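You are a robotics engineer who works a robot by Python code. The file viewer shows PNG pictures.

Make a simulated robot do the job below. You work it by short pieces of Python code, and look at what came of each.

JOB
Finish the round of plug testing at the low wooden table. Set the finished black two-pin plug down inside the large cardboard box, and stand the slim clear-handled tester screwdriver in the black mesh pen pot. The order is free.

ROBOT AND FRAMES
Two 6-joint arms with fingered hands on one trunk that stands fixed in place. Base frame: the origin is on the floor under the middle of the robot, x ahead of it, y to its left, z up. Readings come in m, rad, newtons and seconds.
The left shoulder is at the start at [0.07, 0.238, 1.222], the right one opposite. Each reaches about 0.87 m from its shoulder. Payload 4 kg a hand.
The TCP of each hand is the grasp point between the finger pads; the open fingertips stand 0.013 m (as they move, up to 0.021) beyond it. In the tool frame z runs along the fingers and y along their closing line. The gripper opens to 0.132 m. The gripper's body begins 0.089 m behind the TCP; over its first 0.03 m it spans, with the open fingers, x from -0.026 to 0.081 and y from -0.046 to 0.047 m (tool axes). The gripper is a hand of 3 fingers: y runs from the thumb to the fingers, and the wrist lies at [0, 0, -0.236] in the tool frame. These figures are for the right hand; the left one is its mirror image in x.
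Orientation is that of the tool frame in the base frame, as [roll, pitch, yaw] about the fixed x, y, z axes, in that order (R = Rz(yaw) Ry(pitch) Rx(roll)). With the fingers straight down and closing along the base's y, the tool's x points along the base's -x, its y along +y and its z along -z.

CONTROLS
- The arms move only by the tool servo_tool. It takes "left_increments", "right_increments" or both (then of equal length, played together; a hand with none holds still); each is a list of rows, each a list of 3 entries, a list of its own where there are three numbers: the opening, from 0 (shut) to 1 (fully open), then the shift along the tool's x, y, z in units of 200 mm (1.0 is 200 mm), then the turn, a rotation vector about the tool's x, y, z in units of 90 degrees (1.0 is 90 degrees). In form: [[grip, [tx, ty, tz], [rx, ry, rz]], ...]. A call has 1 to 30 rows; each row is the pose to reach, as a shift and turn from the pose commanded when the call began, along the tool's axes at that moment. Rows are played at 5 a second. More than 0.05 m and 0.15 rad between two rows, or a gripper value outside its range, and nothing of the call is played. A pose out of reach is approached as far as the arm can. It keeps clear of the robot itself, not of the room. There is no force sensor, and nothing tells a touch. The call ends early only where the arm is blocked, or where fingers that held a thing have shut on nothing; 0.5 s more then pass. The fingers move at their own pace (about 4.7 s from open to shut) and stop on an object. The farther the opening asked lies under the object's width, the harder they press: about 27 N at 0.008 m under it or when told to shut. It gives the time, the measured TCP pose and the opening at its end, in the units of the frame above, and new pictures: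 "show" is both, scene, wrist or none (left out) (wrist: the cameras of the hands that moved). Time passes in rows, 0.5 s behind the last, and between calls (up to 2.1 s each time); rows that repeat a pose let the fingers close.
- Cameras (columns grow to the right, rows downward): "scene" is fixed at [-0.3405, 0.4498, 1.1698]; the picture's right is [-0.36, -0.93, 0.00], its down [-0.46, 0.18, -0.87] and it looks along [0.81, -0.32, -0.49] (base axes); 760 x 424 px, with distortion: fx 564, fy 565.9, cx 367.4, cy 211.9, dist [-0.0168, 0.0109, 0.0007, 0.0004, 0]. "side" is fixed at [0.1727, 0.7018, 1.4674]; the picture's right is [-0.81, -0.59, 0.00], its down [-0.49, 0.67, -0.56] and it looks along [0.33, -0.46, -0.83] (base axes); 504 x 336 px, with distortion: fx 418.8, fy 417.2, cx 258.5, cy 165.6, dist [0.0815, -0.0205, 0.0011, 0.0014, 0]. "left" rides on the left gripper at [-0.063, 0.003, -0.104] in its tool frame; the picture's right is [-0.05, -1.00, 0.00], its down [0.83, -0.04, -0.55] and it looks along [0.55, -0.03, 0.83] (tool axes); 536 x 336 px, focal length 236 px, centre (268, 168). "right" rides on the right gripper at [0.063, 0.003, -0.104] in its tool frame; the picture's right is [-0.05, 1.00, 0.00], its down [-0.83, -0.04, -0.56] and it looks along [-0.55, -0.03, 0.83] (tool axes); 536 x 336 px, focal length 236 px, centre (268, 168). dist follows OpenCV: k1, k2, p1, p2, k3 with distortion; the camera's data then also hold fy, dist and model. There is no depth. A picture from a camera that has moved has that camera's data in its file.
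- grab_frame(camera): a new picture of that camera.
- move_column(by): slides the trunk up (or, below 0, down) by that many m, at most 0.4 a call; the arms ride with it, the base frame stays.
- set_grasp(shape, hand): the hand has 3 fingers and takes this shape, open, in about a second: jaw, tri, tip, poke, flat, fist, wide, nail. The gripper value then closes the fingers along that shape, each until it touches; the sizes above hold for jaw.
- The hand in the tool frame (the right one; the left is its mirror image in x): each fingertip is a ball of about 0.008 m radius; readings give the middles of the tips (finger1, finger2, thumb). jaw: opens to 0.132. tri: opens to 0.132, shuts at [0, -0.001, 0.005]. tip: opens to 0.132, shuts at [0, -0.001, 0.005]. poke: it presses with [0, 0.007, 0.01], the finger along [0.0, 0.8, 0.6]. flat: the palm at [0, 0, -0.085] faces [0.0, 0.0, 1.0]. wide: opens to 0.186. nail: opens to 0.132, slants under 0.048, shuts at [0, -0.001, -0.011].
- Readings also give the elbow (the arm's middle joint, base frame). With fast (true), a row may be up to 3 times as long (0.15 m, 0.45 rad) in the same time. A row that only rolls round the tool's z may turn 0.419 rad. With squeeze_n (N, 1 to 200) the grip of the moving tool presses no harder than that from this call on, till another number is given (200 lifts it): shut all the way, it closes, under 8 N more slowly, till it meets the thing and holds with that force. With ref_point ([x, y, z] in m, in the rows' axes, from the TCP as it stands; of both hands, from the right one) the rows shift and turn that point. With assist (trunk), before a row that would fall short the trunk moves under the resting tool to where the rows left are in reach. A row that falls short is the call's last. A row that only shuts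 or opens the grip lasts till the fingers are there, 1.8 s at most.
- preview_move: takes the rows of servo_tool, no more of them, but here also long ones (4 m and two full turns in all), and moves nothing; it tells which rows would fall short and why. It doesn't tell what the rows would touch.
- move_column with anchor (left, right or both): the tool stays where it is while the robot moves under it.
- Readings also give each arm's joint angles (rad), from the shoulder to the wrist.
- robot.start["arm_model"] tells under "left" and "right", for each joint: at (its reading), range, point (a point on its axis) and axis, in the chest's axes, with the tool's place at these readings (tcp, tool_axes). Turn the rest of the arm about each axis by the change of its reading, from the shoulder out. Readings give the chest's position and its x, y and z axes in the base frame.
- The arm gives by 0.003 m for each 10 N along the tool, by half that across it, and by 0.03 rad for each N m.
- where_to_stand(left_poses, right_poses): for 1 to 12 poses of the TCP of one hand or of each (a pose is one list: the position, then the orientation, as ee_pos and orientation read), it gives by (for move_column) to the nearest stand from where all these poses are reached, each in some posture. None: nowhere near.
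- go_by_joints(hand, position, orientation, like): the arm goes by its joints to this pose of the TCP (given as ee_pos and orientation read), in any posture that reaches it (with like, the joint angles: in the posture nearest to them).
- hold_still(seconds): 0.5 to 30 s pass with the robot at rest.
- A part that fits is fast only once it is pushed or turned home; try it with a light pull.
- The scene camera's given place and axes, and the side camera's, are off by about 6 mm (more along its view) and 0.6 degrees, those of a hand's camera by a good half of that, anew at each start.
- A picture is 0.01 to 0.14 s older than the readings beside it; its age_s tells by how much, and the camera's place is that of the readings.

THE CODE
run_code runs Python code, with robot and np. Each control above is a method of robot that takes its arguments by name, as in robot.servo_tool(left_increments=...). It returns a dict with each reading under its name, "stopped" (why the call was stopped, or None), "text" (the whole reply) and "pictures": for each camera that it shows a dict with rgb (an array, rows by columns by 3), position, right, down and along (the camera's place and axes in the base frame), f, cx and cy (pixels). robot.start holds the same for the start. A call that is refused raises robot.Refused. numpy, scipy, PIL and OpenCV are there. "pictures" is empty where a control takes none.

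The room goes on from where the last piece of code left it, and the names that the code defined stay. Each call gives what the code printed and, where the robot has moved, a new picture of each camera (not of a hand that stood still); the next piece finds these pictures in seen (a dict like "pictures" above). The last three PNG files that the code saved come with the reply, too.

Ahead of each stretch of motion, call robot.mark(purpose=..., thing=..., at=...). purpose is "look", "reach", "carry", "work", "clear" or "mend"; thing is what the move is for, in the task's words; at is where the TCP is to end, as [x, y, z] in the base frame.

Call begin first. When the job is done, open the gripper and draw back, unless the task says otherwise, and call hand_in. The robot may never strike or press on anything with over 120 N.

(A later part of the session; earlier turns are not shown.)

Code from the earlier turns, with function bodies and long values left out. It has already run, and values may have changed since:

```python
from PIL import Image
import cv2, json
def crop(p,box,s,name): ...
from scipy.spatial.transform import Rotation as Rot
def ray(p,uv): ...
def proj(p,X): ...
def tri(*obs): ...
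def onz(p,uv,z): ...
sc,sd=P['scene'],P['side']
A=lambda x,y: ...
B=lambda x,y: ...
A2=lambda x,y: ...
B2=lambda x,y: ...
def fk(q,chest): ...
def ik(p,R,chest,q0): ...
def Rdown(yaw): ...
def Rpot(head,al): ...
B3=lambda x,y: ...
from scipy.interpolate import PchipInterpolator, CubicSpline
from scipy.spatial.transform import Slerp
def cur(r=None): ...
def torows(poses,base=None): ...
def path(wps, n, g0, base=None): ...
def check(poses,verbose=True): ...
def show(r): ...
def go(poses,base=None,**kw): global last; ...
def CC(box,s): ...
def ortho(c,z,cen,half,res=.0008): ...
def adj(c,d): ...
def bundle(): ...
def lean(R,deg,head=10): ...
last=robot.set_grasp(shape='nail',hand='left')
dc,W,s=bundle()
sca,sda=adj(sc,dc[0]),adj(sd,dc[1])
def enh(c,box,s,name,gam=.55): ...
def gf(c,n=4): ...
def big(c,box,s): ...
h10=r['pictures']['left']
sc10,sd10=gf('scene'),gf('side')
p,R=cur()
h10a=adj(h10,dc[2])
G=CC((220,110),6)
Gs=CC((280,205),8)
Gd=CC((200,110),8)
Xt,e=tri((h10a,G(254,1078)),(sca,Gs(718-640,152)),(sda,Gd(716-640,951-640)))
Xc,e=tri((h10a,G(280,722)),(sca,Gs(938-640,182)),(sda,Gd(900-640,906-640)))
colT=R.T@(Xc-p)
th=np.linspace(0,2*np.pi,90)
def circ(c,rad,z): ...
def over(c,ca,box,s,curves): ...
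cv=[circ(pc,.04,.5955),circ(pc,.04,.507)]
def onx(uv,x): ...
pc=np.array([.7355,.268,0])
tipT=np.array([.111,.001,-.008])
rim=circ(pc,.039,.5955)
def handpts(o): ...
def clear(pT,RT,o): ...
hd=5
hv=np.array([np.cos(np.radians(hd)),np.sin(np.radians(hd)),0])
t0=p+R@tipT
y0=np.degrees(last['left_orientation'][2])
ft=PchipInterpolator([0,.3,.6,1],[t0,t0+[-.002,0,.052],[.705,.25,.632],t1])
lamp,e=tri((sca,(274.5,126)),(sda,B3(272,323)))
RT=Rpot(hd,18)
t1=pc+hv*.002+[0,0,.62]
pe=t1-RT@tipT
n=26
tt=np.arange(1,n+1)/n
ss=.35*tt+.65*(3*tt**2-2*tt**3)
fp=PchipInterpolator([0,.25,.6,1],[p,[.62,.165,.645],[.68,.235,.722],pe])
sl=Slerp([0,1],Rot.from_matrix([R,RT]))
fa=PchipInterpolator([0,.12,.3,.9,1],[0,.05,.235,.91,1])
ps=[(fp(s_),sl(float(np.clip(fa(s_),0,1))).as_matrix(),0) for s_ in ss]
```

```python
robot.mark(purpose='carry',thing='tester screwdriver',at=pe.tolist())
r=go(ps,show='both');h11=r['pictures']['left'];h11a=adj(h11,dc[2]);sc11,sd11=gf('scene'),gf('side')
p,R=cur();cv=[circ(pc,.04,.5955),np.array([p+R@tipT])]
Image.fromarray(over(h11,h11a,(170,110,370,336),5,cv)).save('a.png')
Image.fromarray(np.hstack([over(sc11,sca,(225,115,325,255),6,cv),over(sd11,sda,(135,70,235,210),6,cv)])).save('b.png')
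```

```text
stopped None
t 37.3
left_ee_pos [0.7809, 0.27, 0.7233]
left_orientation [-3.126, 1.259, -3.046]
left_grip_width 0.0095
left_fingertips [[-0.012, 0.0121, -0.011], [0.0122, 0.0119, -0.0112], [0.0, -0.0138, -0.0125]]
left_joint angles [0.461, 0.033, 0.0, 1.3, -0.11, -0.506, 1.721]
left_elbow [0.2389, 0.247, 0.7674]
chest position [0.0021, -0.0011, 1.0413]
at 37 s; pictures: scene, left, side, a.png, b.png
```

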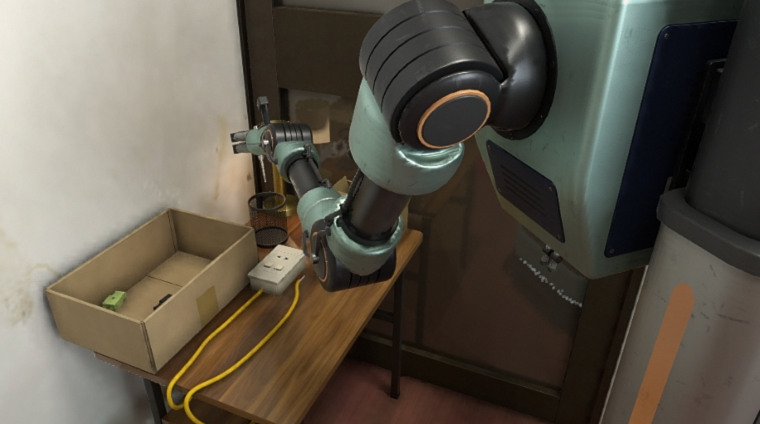

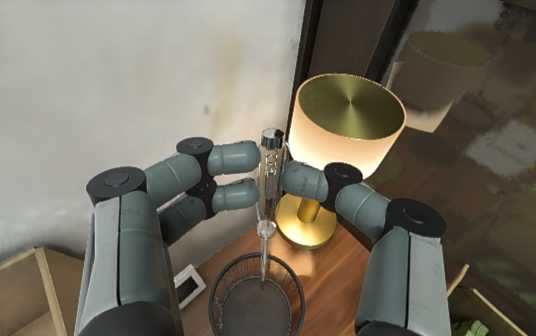

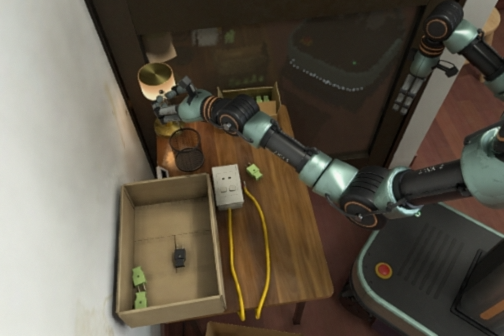

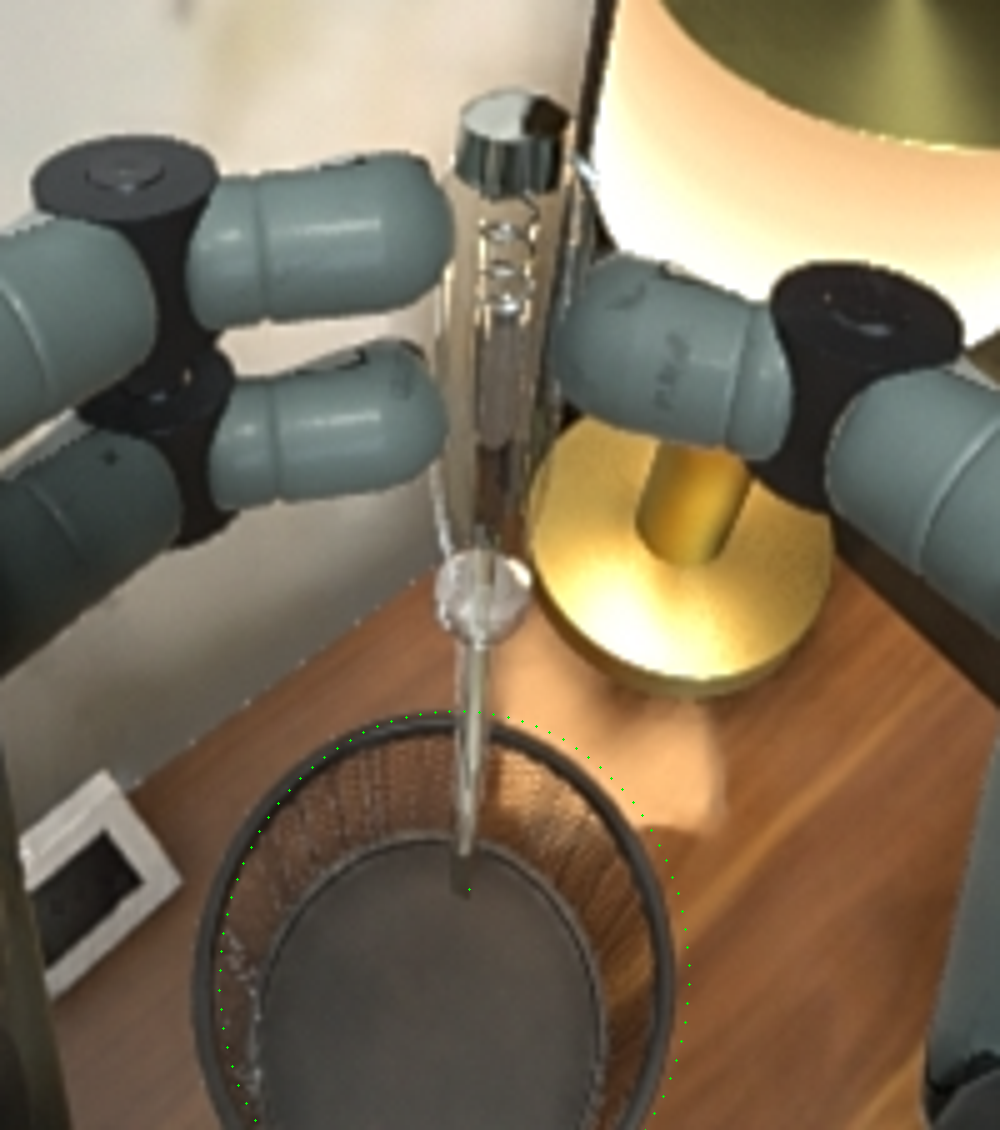

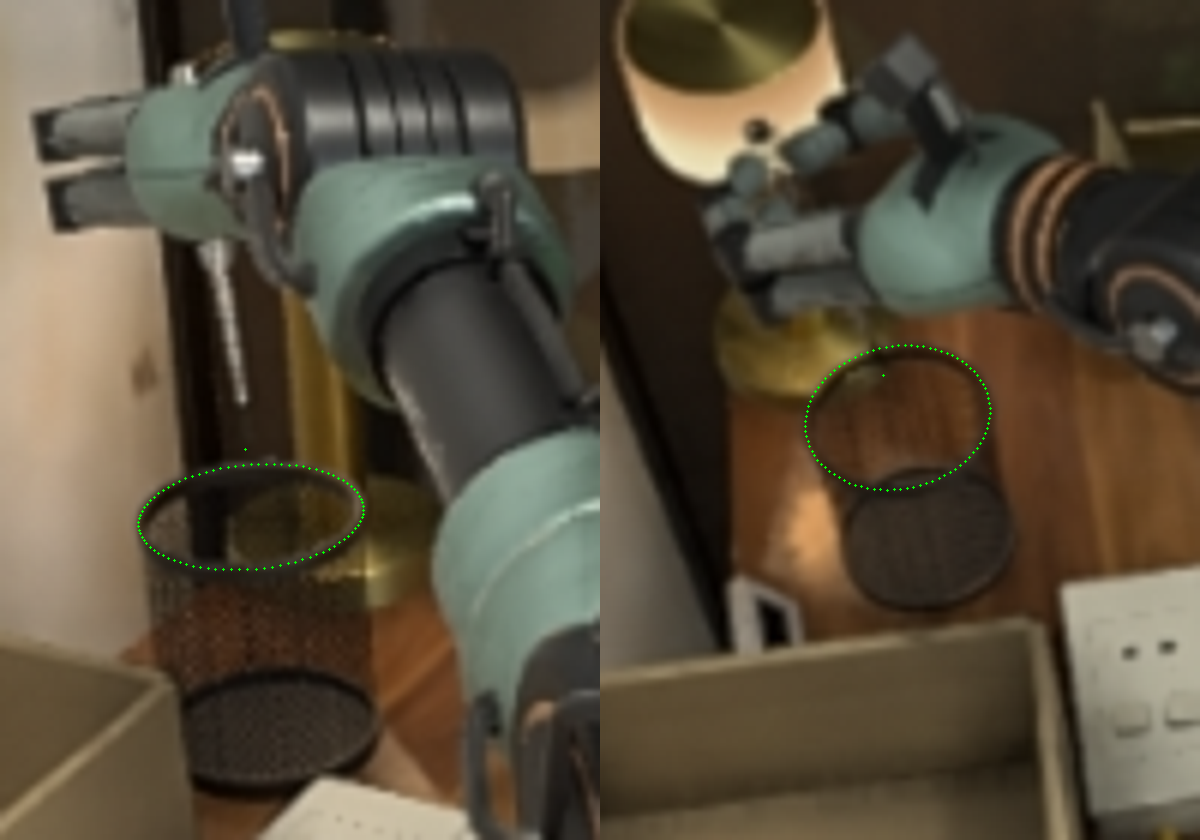

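```python
RE=Rpot(hd,16);t2=pc-hv*.006+[0,.001,.515];pf=t2-RE@tipT;print(pf,clear(pf,RE,.01),clear(pf,RE,.035))
ps=path([(pf,RE,0)],11,0);check(ps)
pv=robot.preview_move(left_increments=torows(ps))['text'];print(pv)
if 'fall short' not in pv:
    robot.mark(purpose='carry',thing='tester screwdriver',at=pf.tolist())
    r=go(ps,show='both');h12=r['pictures']['left'];h12a=adj(h12,dc[2]);sc12,sd12=gf('scene'),gf('side')
    p,R=cur();cv=[circ(pc,.04,.5955),np.array([p+R@tipT])];print(p+R@tipT,clear(p,R,.01))
    Image.fromarray(over(h12,h12a,(150,110,390,336),5,cv)).save('a.png')
    Image.fromarray(np.hstack([over(sc12,sca,(225,145,325,255),6,cv),over(sd12,sda,(145,90,245,200),6,cv)])).save('b.png')
```

```text
[0.7678 0.2708 0.6195] 0.004874418301336029 0.004627213042960102
[0.7804 0.27   0.7191] 0.0 step 0.004 0.001 [ 0.46  0.04  1.28 -0.11 -0.48  1.72] 0.0
[0.7794 0.2701 0.7118] 0.0 step 0.007 0.002 [ 0.45  0.04  1.26 -0.11 -0.46  1.73] 0.0
[0.7782 0.2702 0.702 ] 0.0 step 0.01 0.003 [ 0.45  0.04  1.24 -0.13 -0.43  1.74] 0.0
[0.7767 0.2703 0.6905] 0.0 step 0.012 0.004 [ 0.44  0.04  1.21 -0.14 -0.39  1.76] 0.0
[0.7751 0.2704 0.6779] 0.0 step 0.013 0.004 [ 0.44  0.03  1.17 -0.17 -0.34  1.78] 0.0
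[0.7735 0.2705 0.6649] 0.0 step 0.013 0.004 [ 0.43  0.03  1.13 -0.2  -0.3   1.81] 0.0
[0.7719 0.2706 0.6523] 0.0 step 0.013 0.004 [ 0.43  0.03  1.09 -0.24 -0.25  1.85] 0.0
[0.7704 0.2706 0.6408] 0.0 step 0.012 0.004 [ 0.43  0.03  1.05 -0.3  -0.21  1.91] 0.0
[0.7692 0.2707 0.631 ] 0.0 step 0.01 0.003 [ 0.44  0.03  1.01 -0.36 -0.18  1.98] 0.0
[0.7683 0.2708 0.6237] 0.0 step 0.007 0.002 [ 0.44  0.03  0.98 -0.44 -0.15  2.05] 0.0
[0.7678 0.2708 0.6195] 0.0 step 0.004 0.001 [ 0.44  0.03  0.97 -0.5  -0.14  2.11] 0.0
every row is in reach
left fingertips at the last pose, as now bent (base frame): [[0.759, 0.283, 0.635], [0.752, 0.282, 0.612], [0.757, 0.257, 0.624]]
stopped None
t 39.9
left_ee_pos [0.768, 0.2705, 0.6198]
left_orientation [3.141, 1.289, -3.053]
left_grip_width 0.0089
left_fingertips [[-0.0128, 0.013, -0.011], [0.0118, 0.0125, -0.0102], [0.0, -0.0138, -0.0125]]
left_joint angles [0.436, 0.024, 0.0, 0.986, -0.476, -0.154, 2.087]
left_elbow [0.2334, 0.2491, 0.7658]
chest position [0.0021, -0.0011, 1.0413]
[0.7295 0.2681 0.5154] 0.005333725590456145
at 40 s; pictures: scene, left, side, a.png, b.png
```

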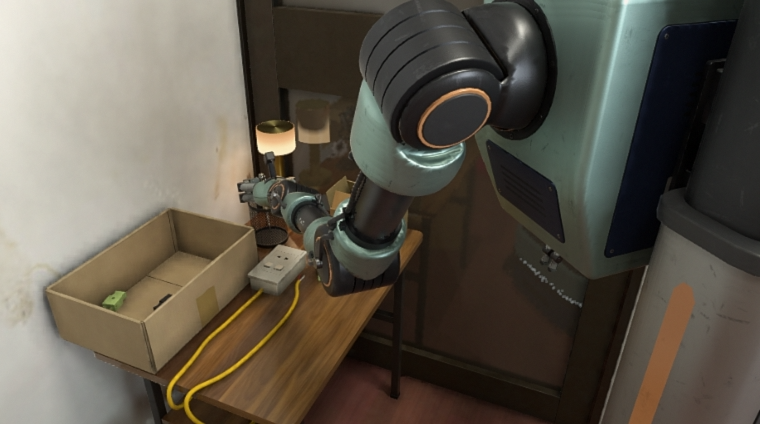

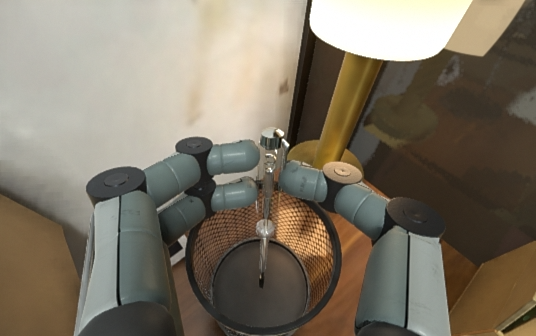

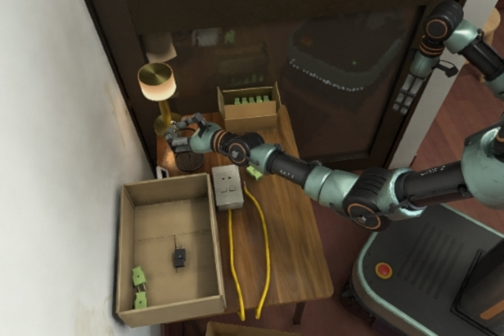

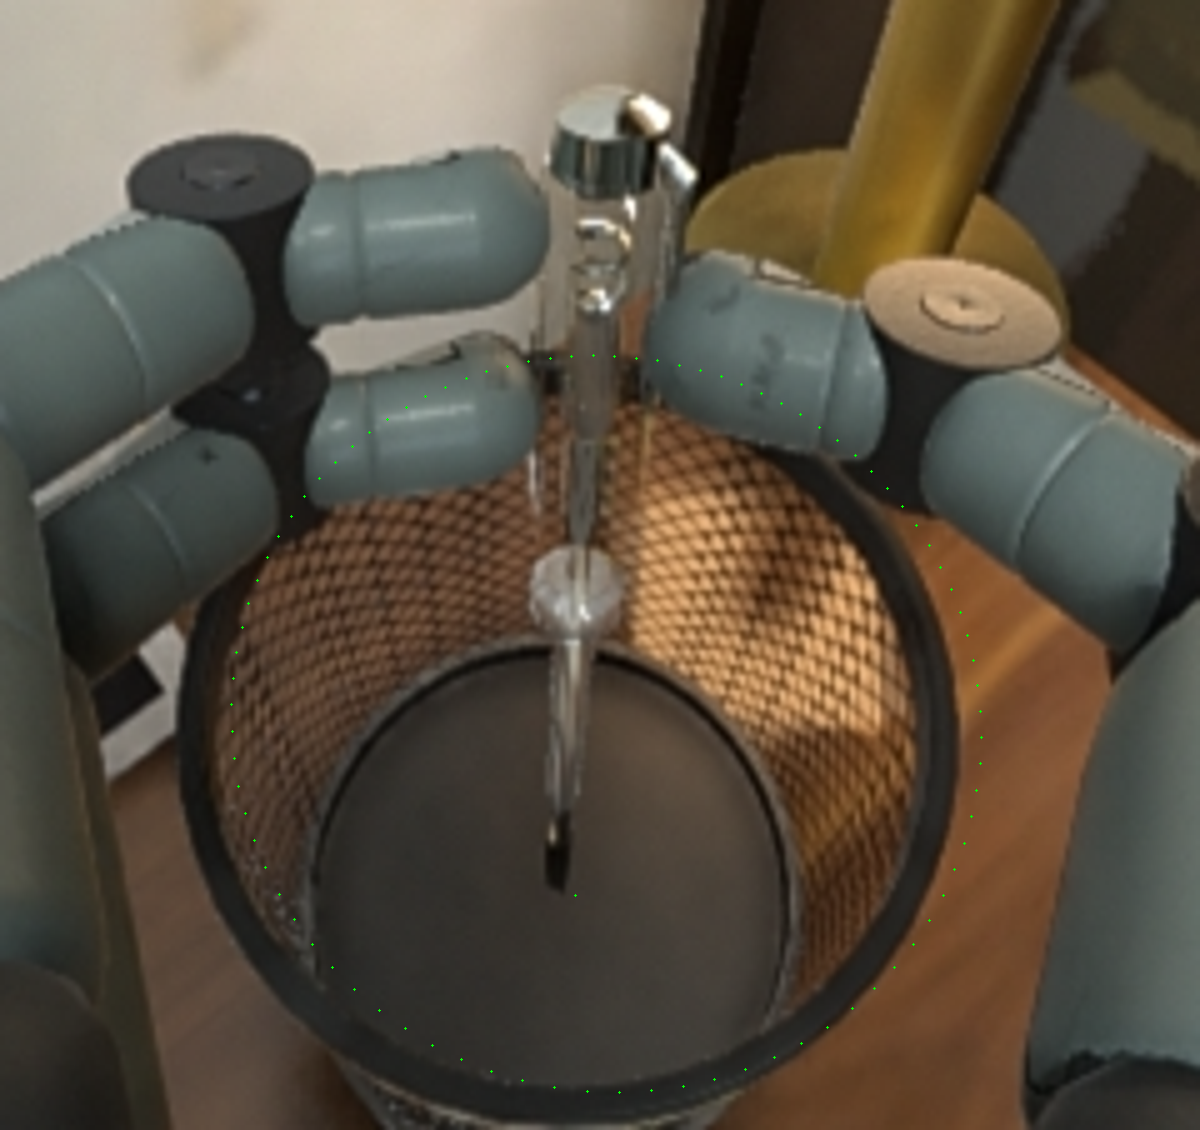

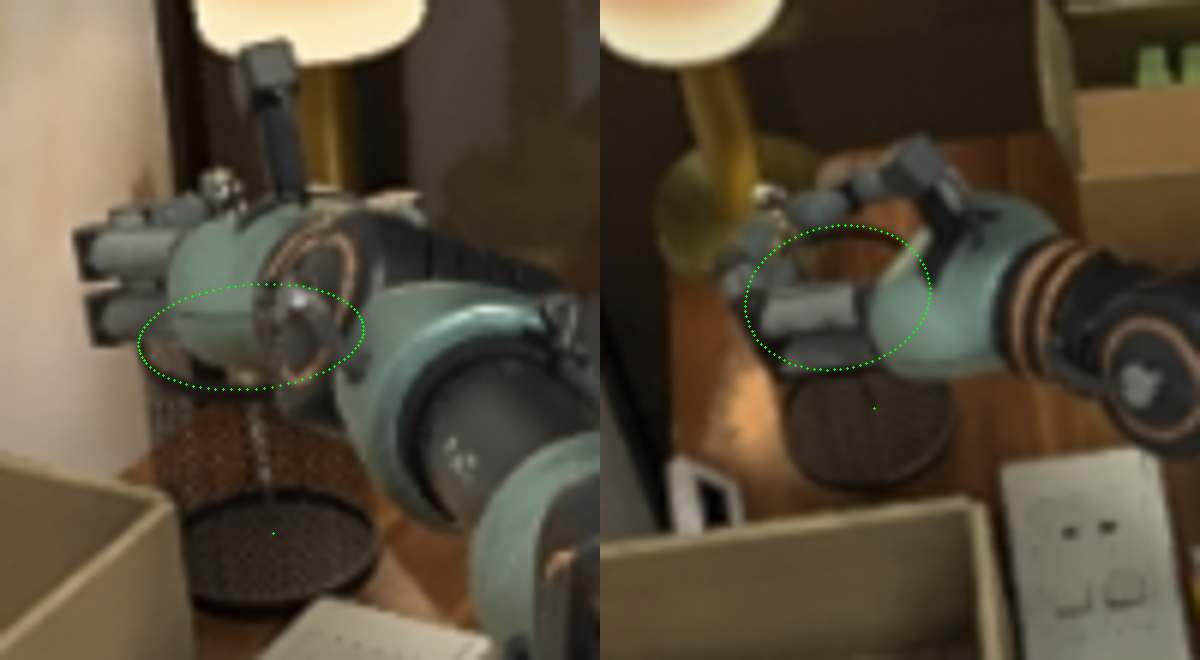

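```python
p,R=cur()
robot.mark(purpose='clear',thing='tester screwdriver',at=p.tolist())
r=go([(p,R,.015),(p,R,.022),(p,R,.034)],show='both');h13=r['pictures']['left']
crop(h13,(150,110,390,336),5,'a.png')
```

```text
stopped None
t 41.9
left_ee_pos [0.7679, 0.2707, 0.6198]
left_orientation [3.139, 1.287, -3.055]
left_grip_width 0.033
left_fingertips [[-0.0121, 0.0248, -0.0115], [0.0125, 0.0259, -0.0106], [0.0, -0.0256, -0.0117]]
left_joint angles [0.436, 0.026, 0.0, 0.988, -0.475, -0.155, 2.084]
left_elbow [0.2334, 0.2491, 0.7658]
chest position [0.002, -0.0011, 1.0413]
at 42 s; pictures: scene, left, side, a.png
```

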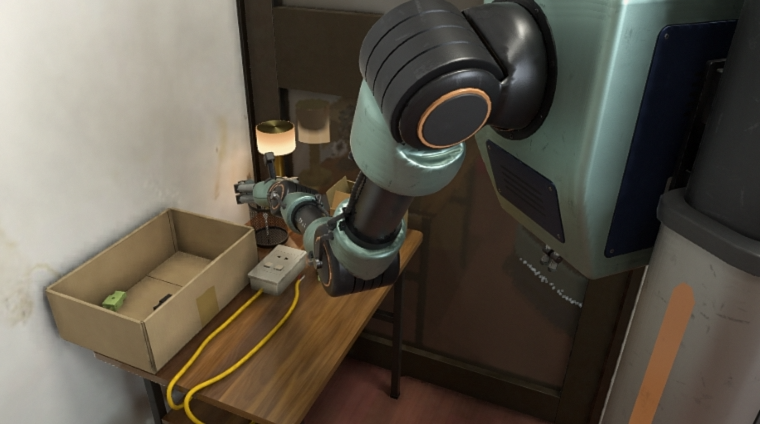

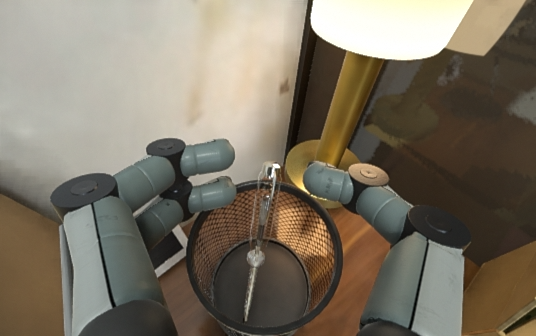

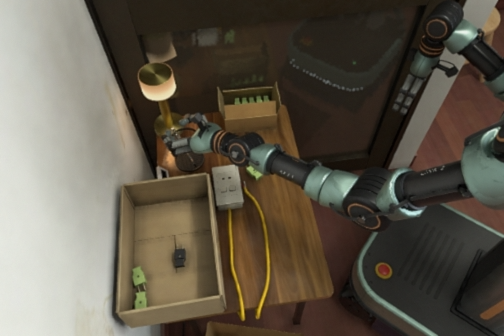

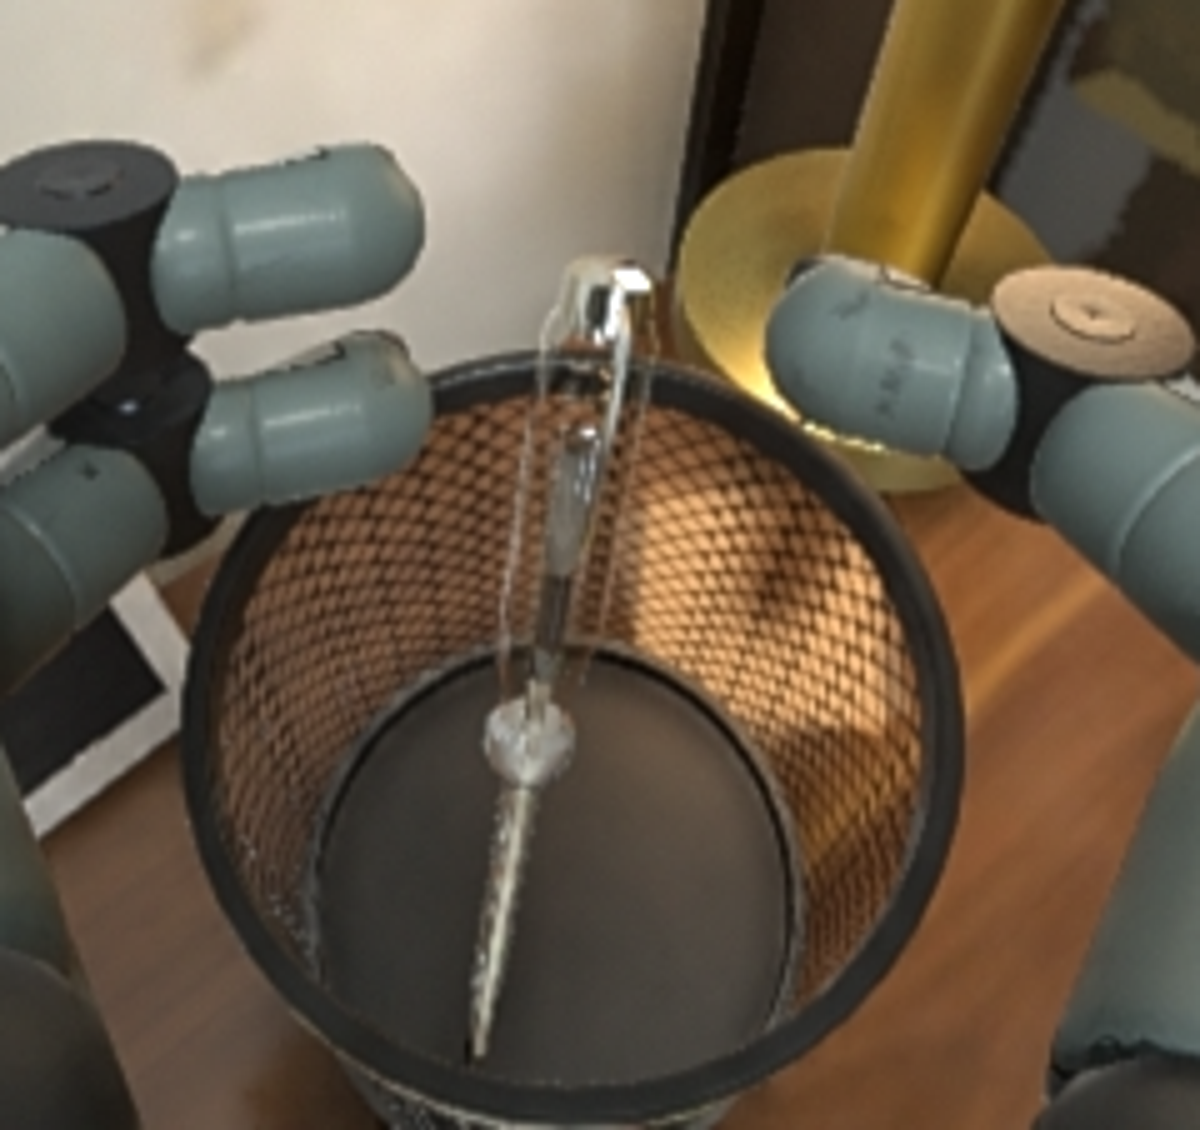

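```python
p,R=cur();pz=np.array([.62,.255,.76])
ps=path([(p+[-.022,-.001,.04],Rpot(hd,19),.055),(pz,Rpot(hd,32),.132)],16,.034)
pv=robot.preview_move(left_increments=torows(ps))['text'];print(pv)
if 'fall short' not in pv:
    robot.mark(purpose='clear',thing='tester screwdriver',at=pz.tolist())
    r=go(ps,show='both');scE,sdE=gf('scene'),gf('side')
    Image.fromarray(np.hstack([big(c,(105,50,335,336),3) for c in (sd,sdE)])).save('a.png')
    Image.fromarray(np.vstack([big(c,(40,170,430,380),3) for c in (sc,scE)])).save('b.png')
    crop(r['pictures']['left'],(170,90,370,290),5,'c.png')
```

```text
every row is in reach
left fingertips at the last pose, as now bent (base frame): [[0.613, 0.28, 0.777], [0.601, 0.278, 0.756], [0.611, 0.228, 0.767]]
stopped None
t 45.4
left_ee_pos [0.6179, 0.2554, 0.7608]
left_orientation [3.138, 1.022, -3.055]
left_grip_width 0.1321
left_fingertips [[-0.0125, 0.0737, 0.005], [0.0119, 0.0747, 0.0048], [0.0003, -0.0751, 0.0034]]
left_joint angles [0.131, -0.002, 0.0, 2.056, -0.084, -1.168, 1.648]
left_elbow [0.1415, 0.2377, 0.7272]
chest position [0.0013, -0.0005, 1.0417]
at 45 s; pictures: scene, left, side, a.png, b.png, c.png
```

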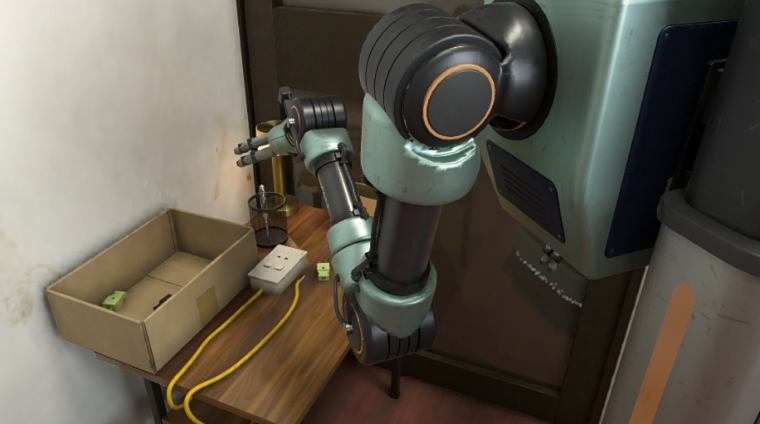

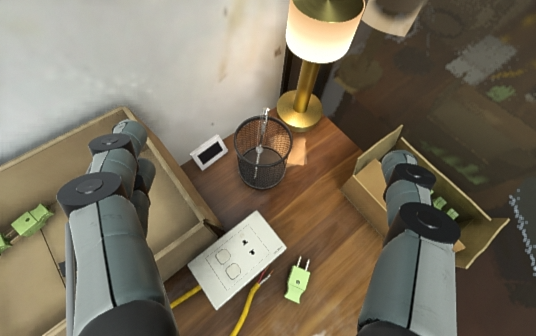

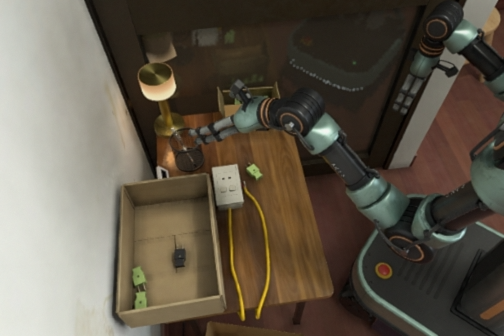

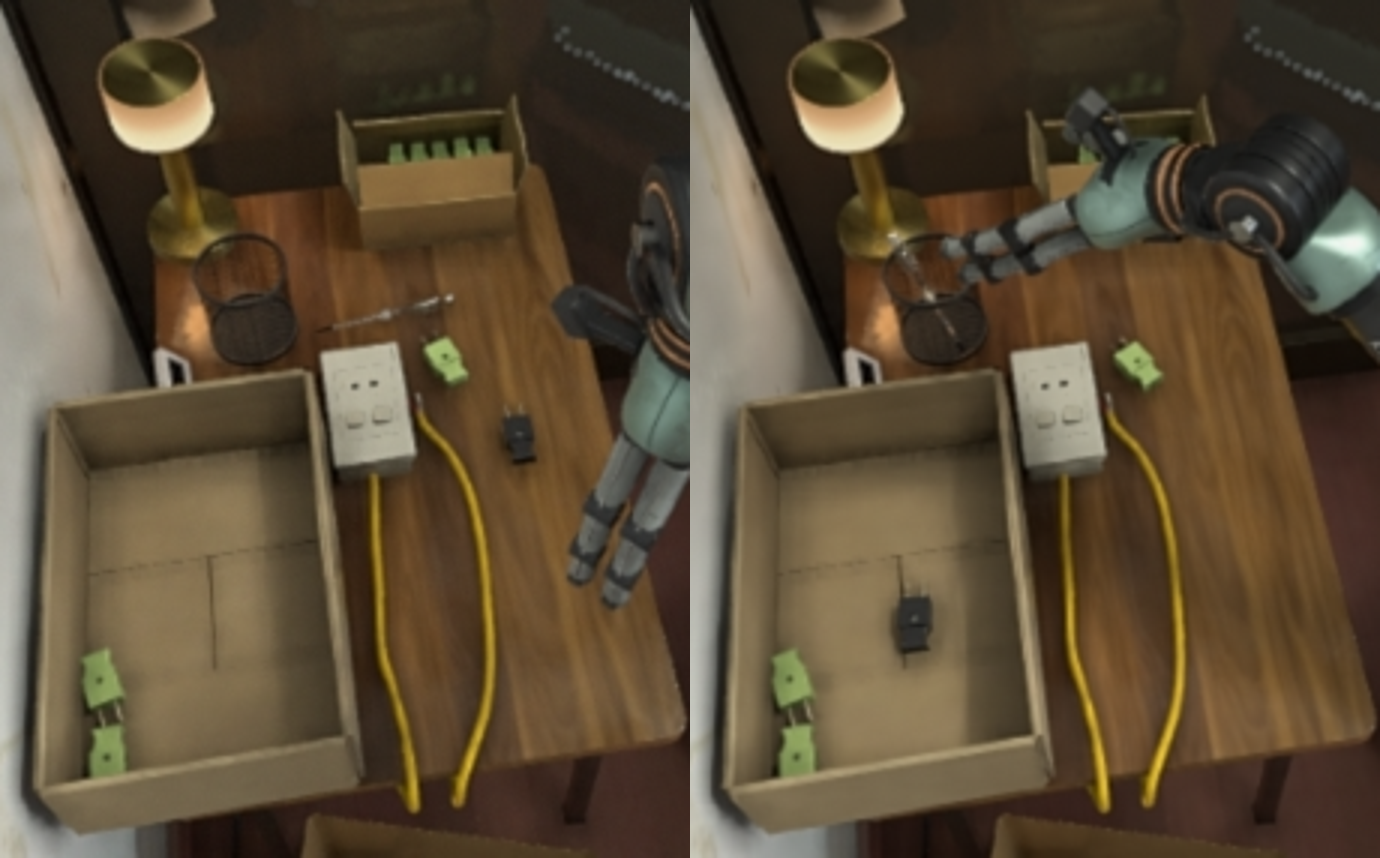

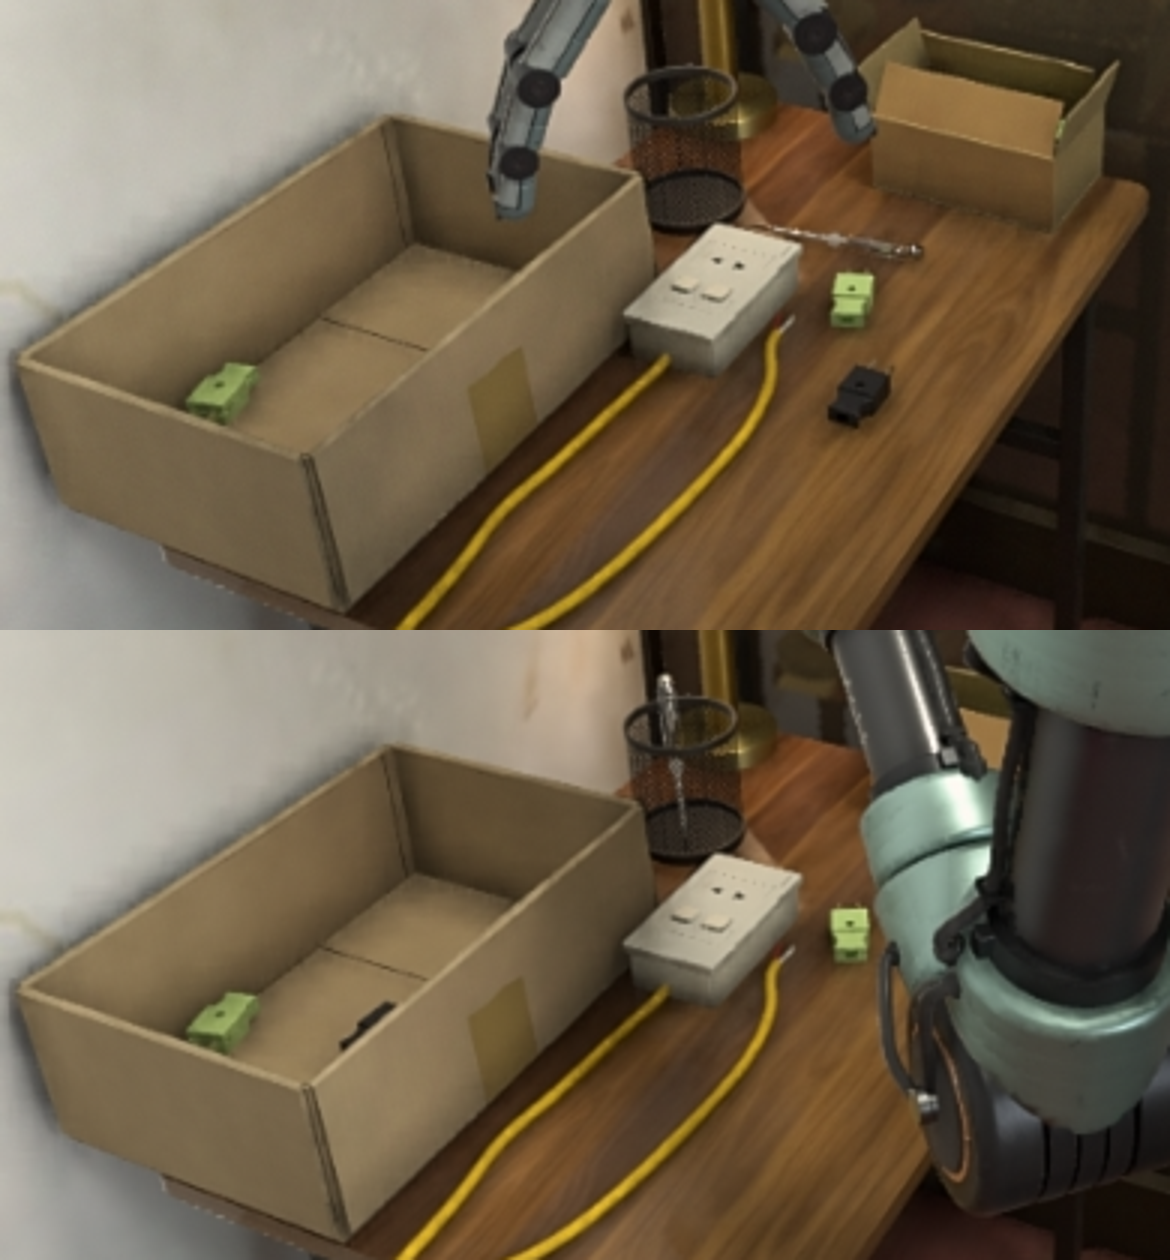

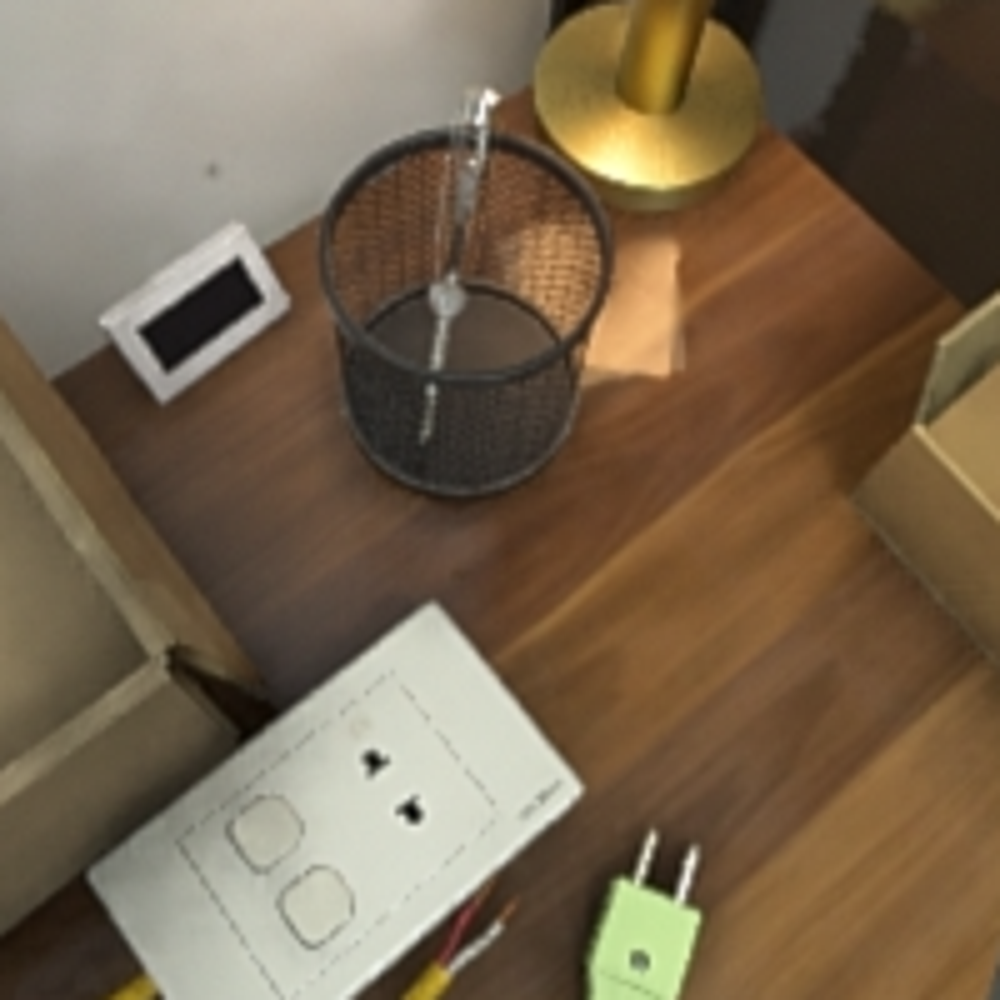

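Request:
hand_in()

```text
Handed in.
```

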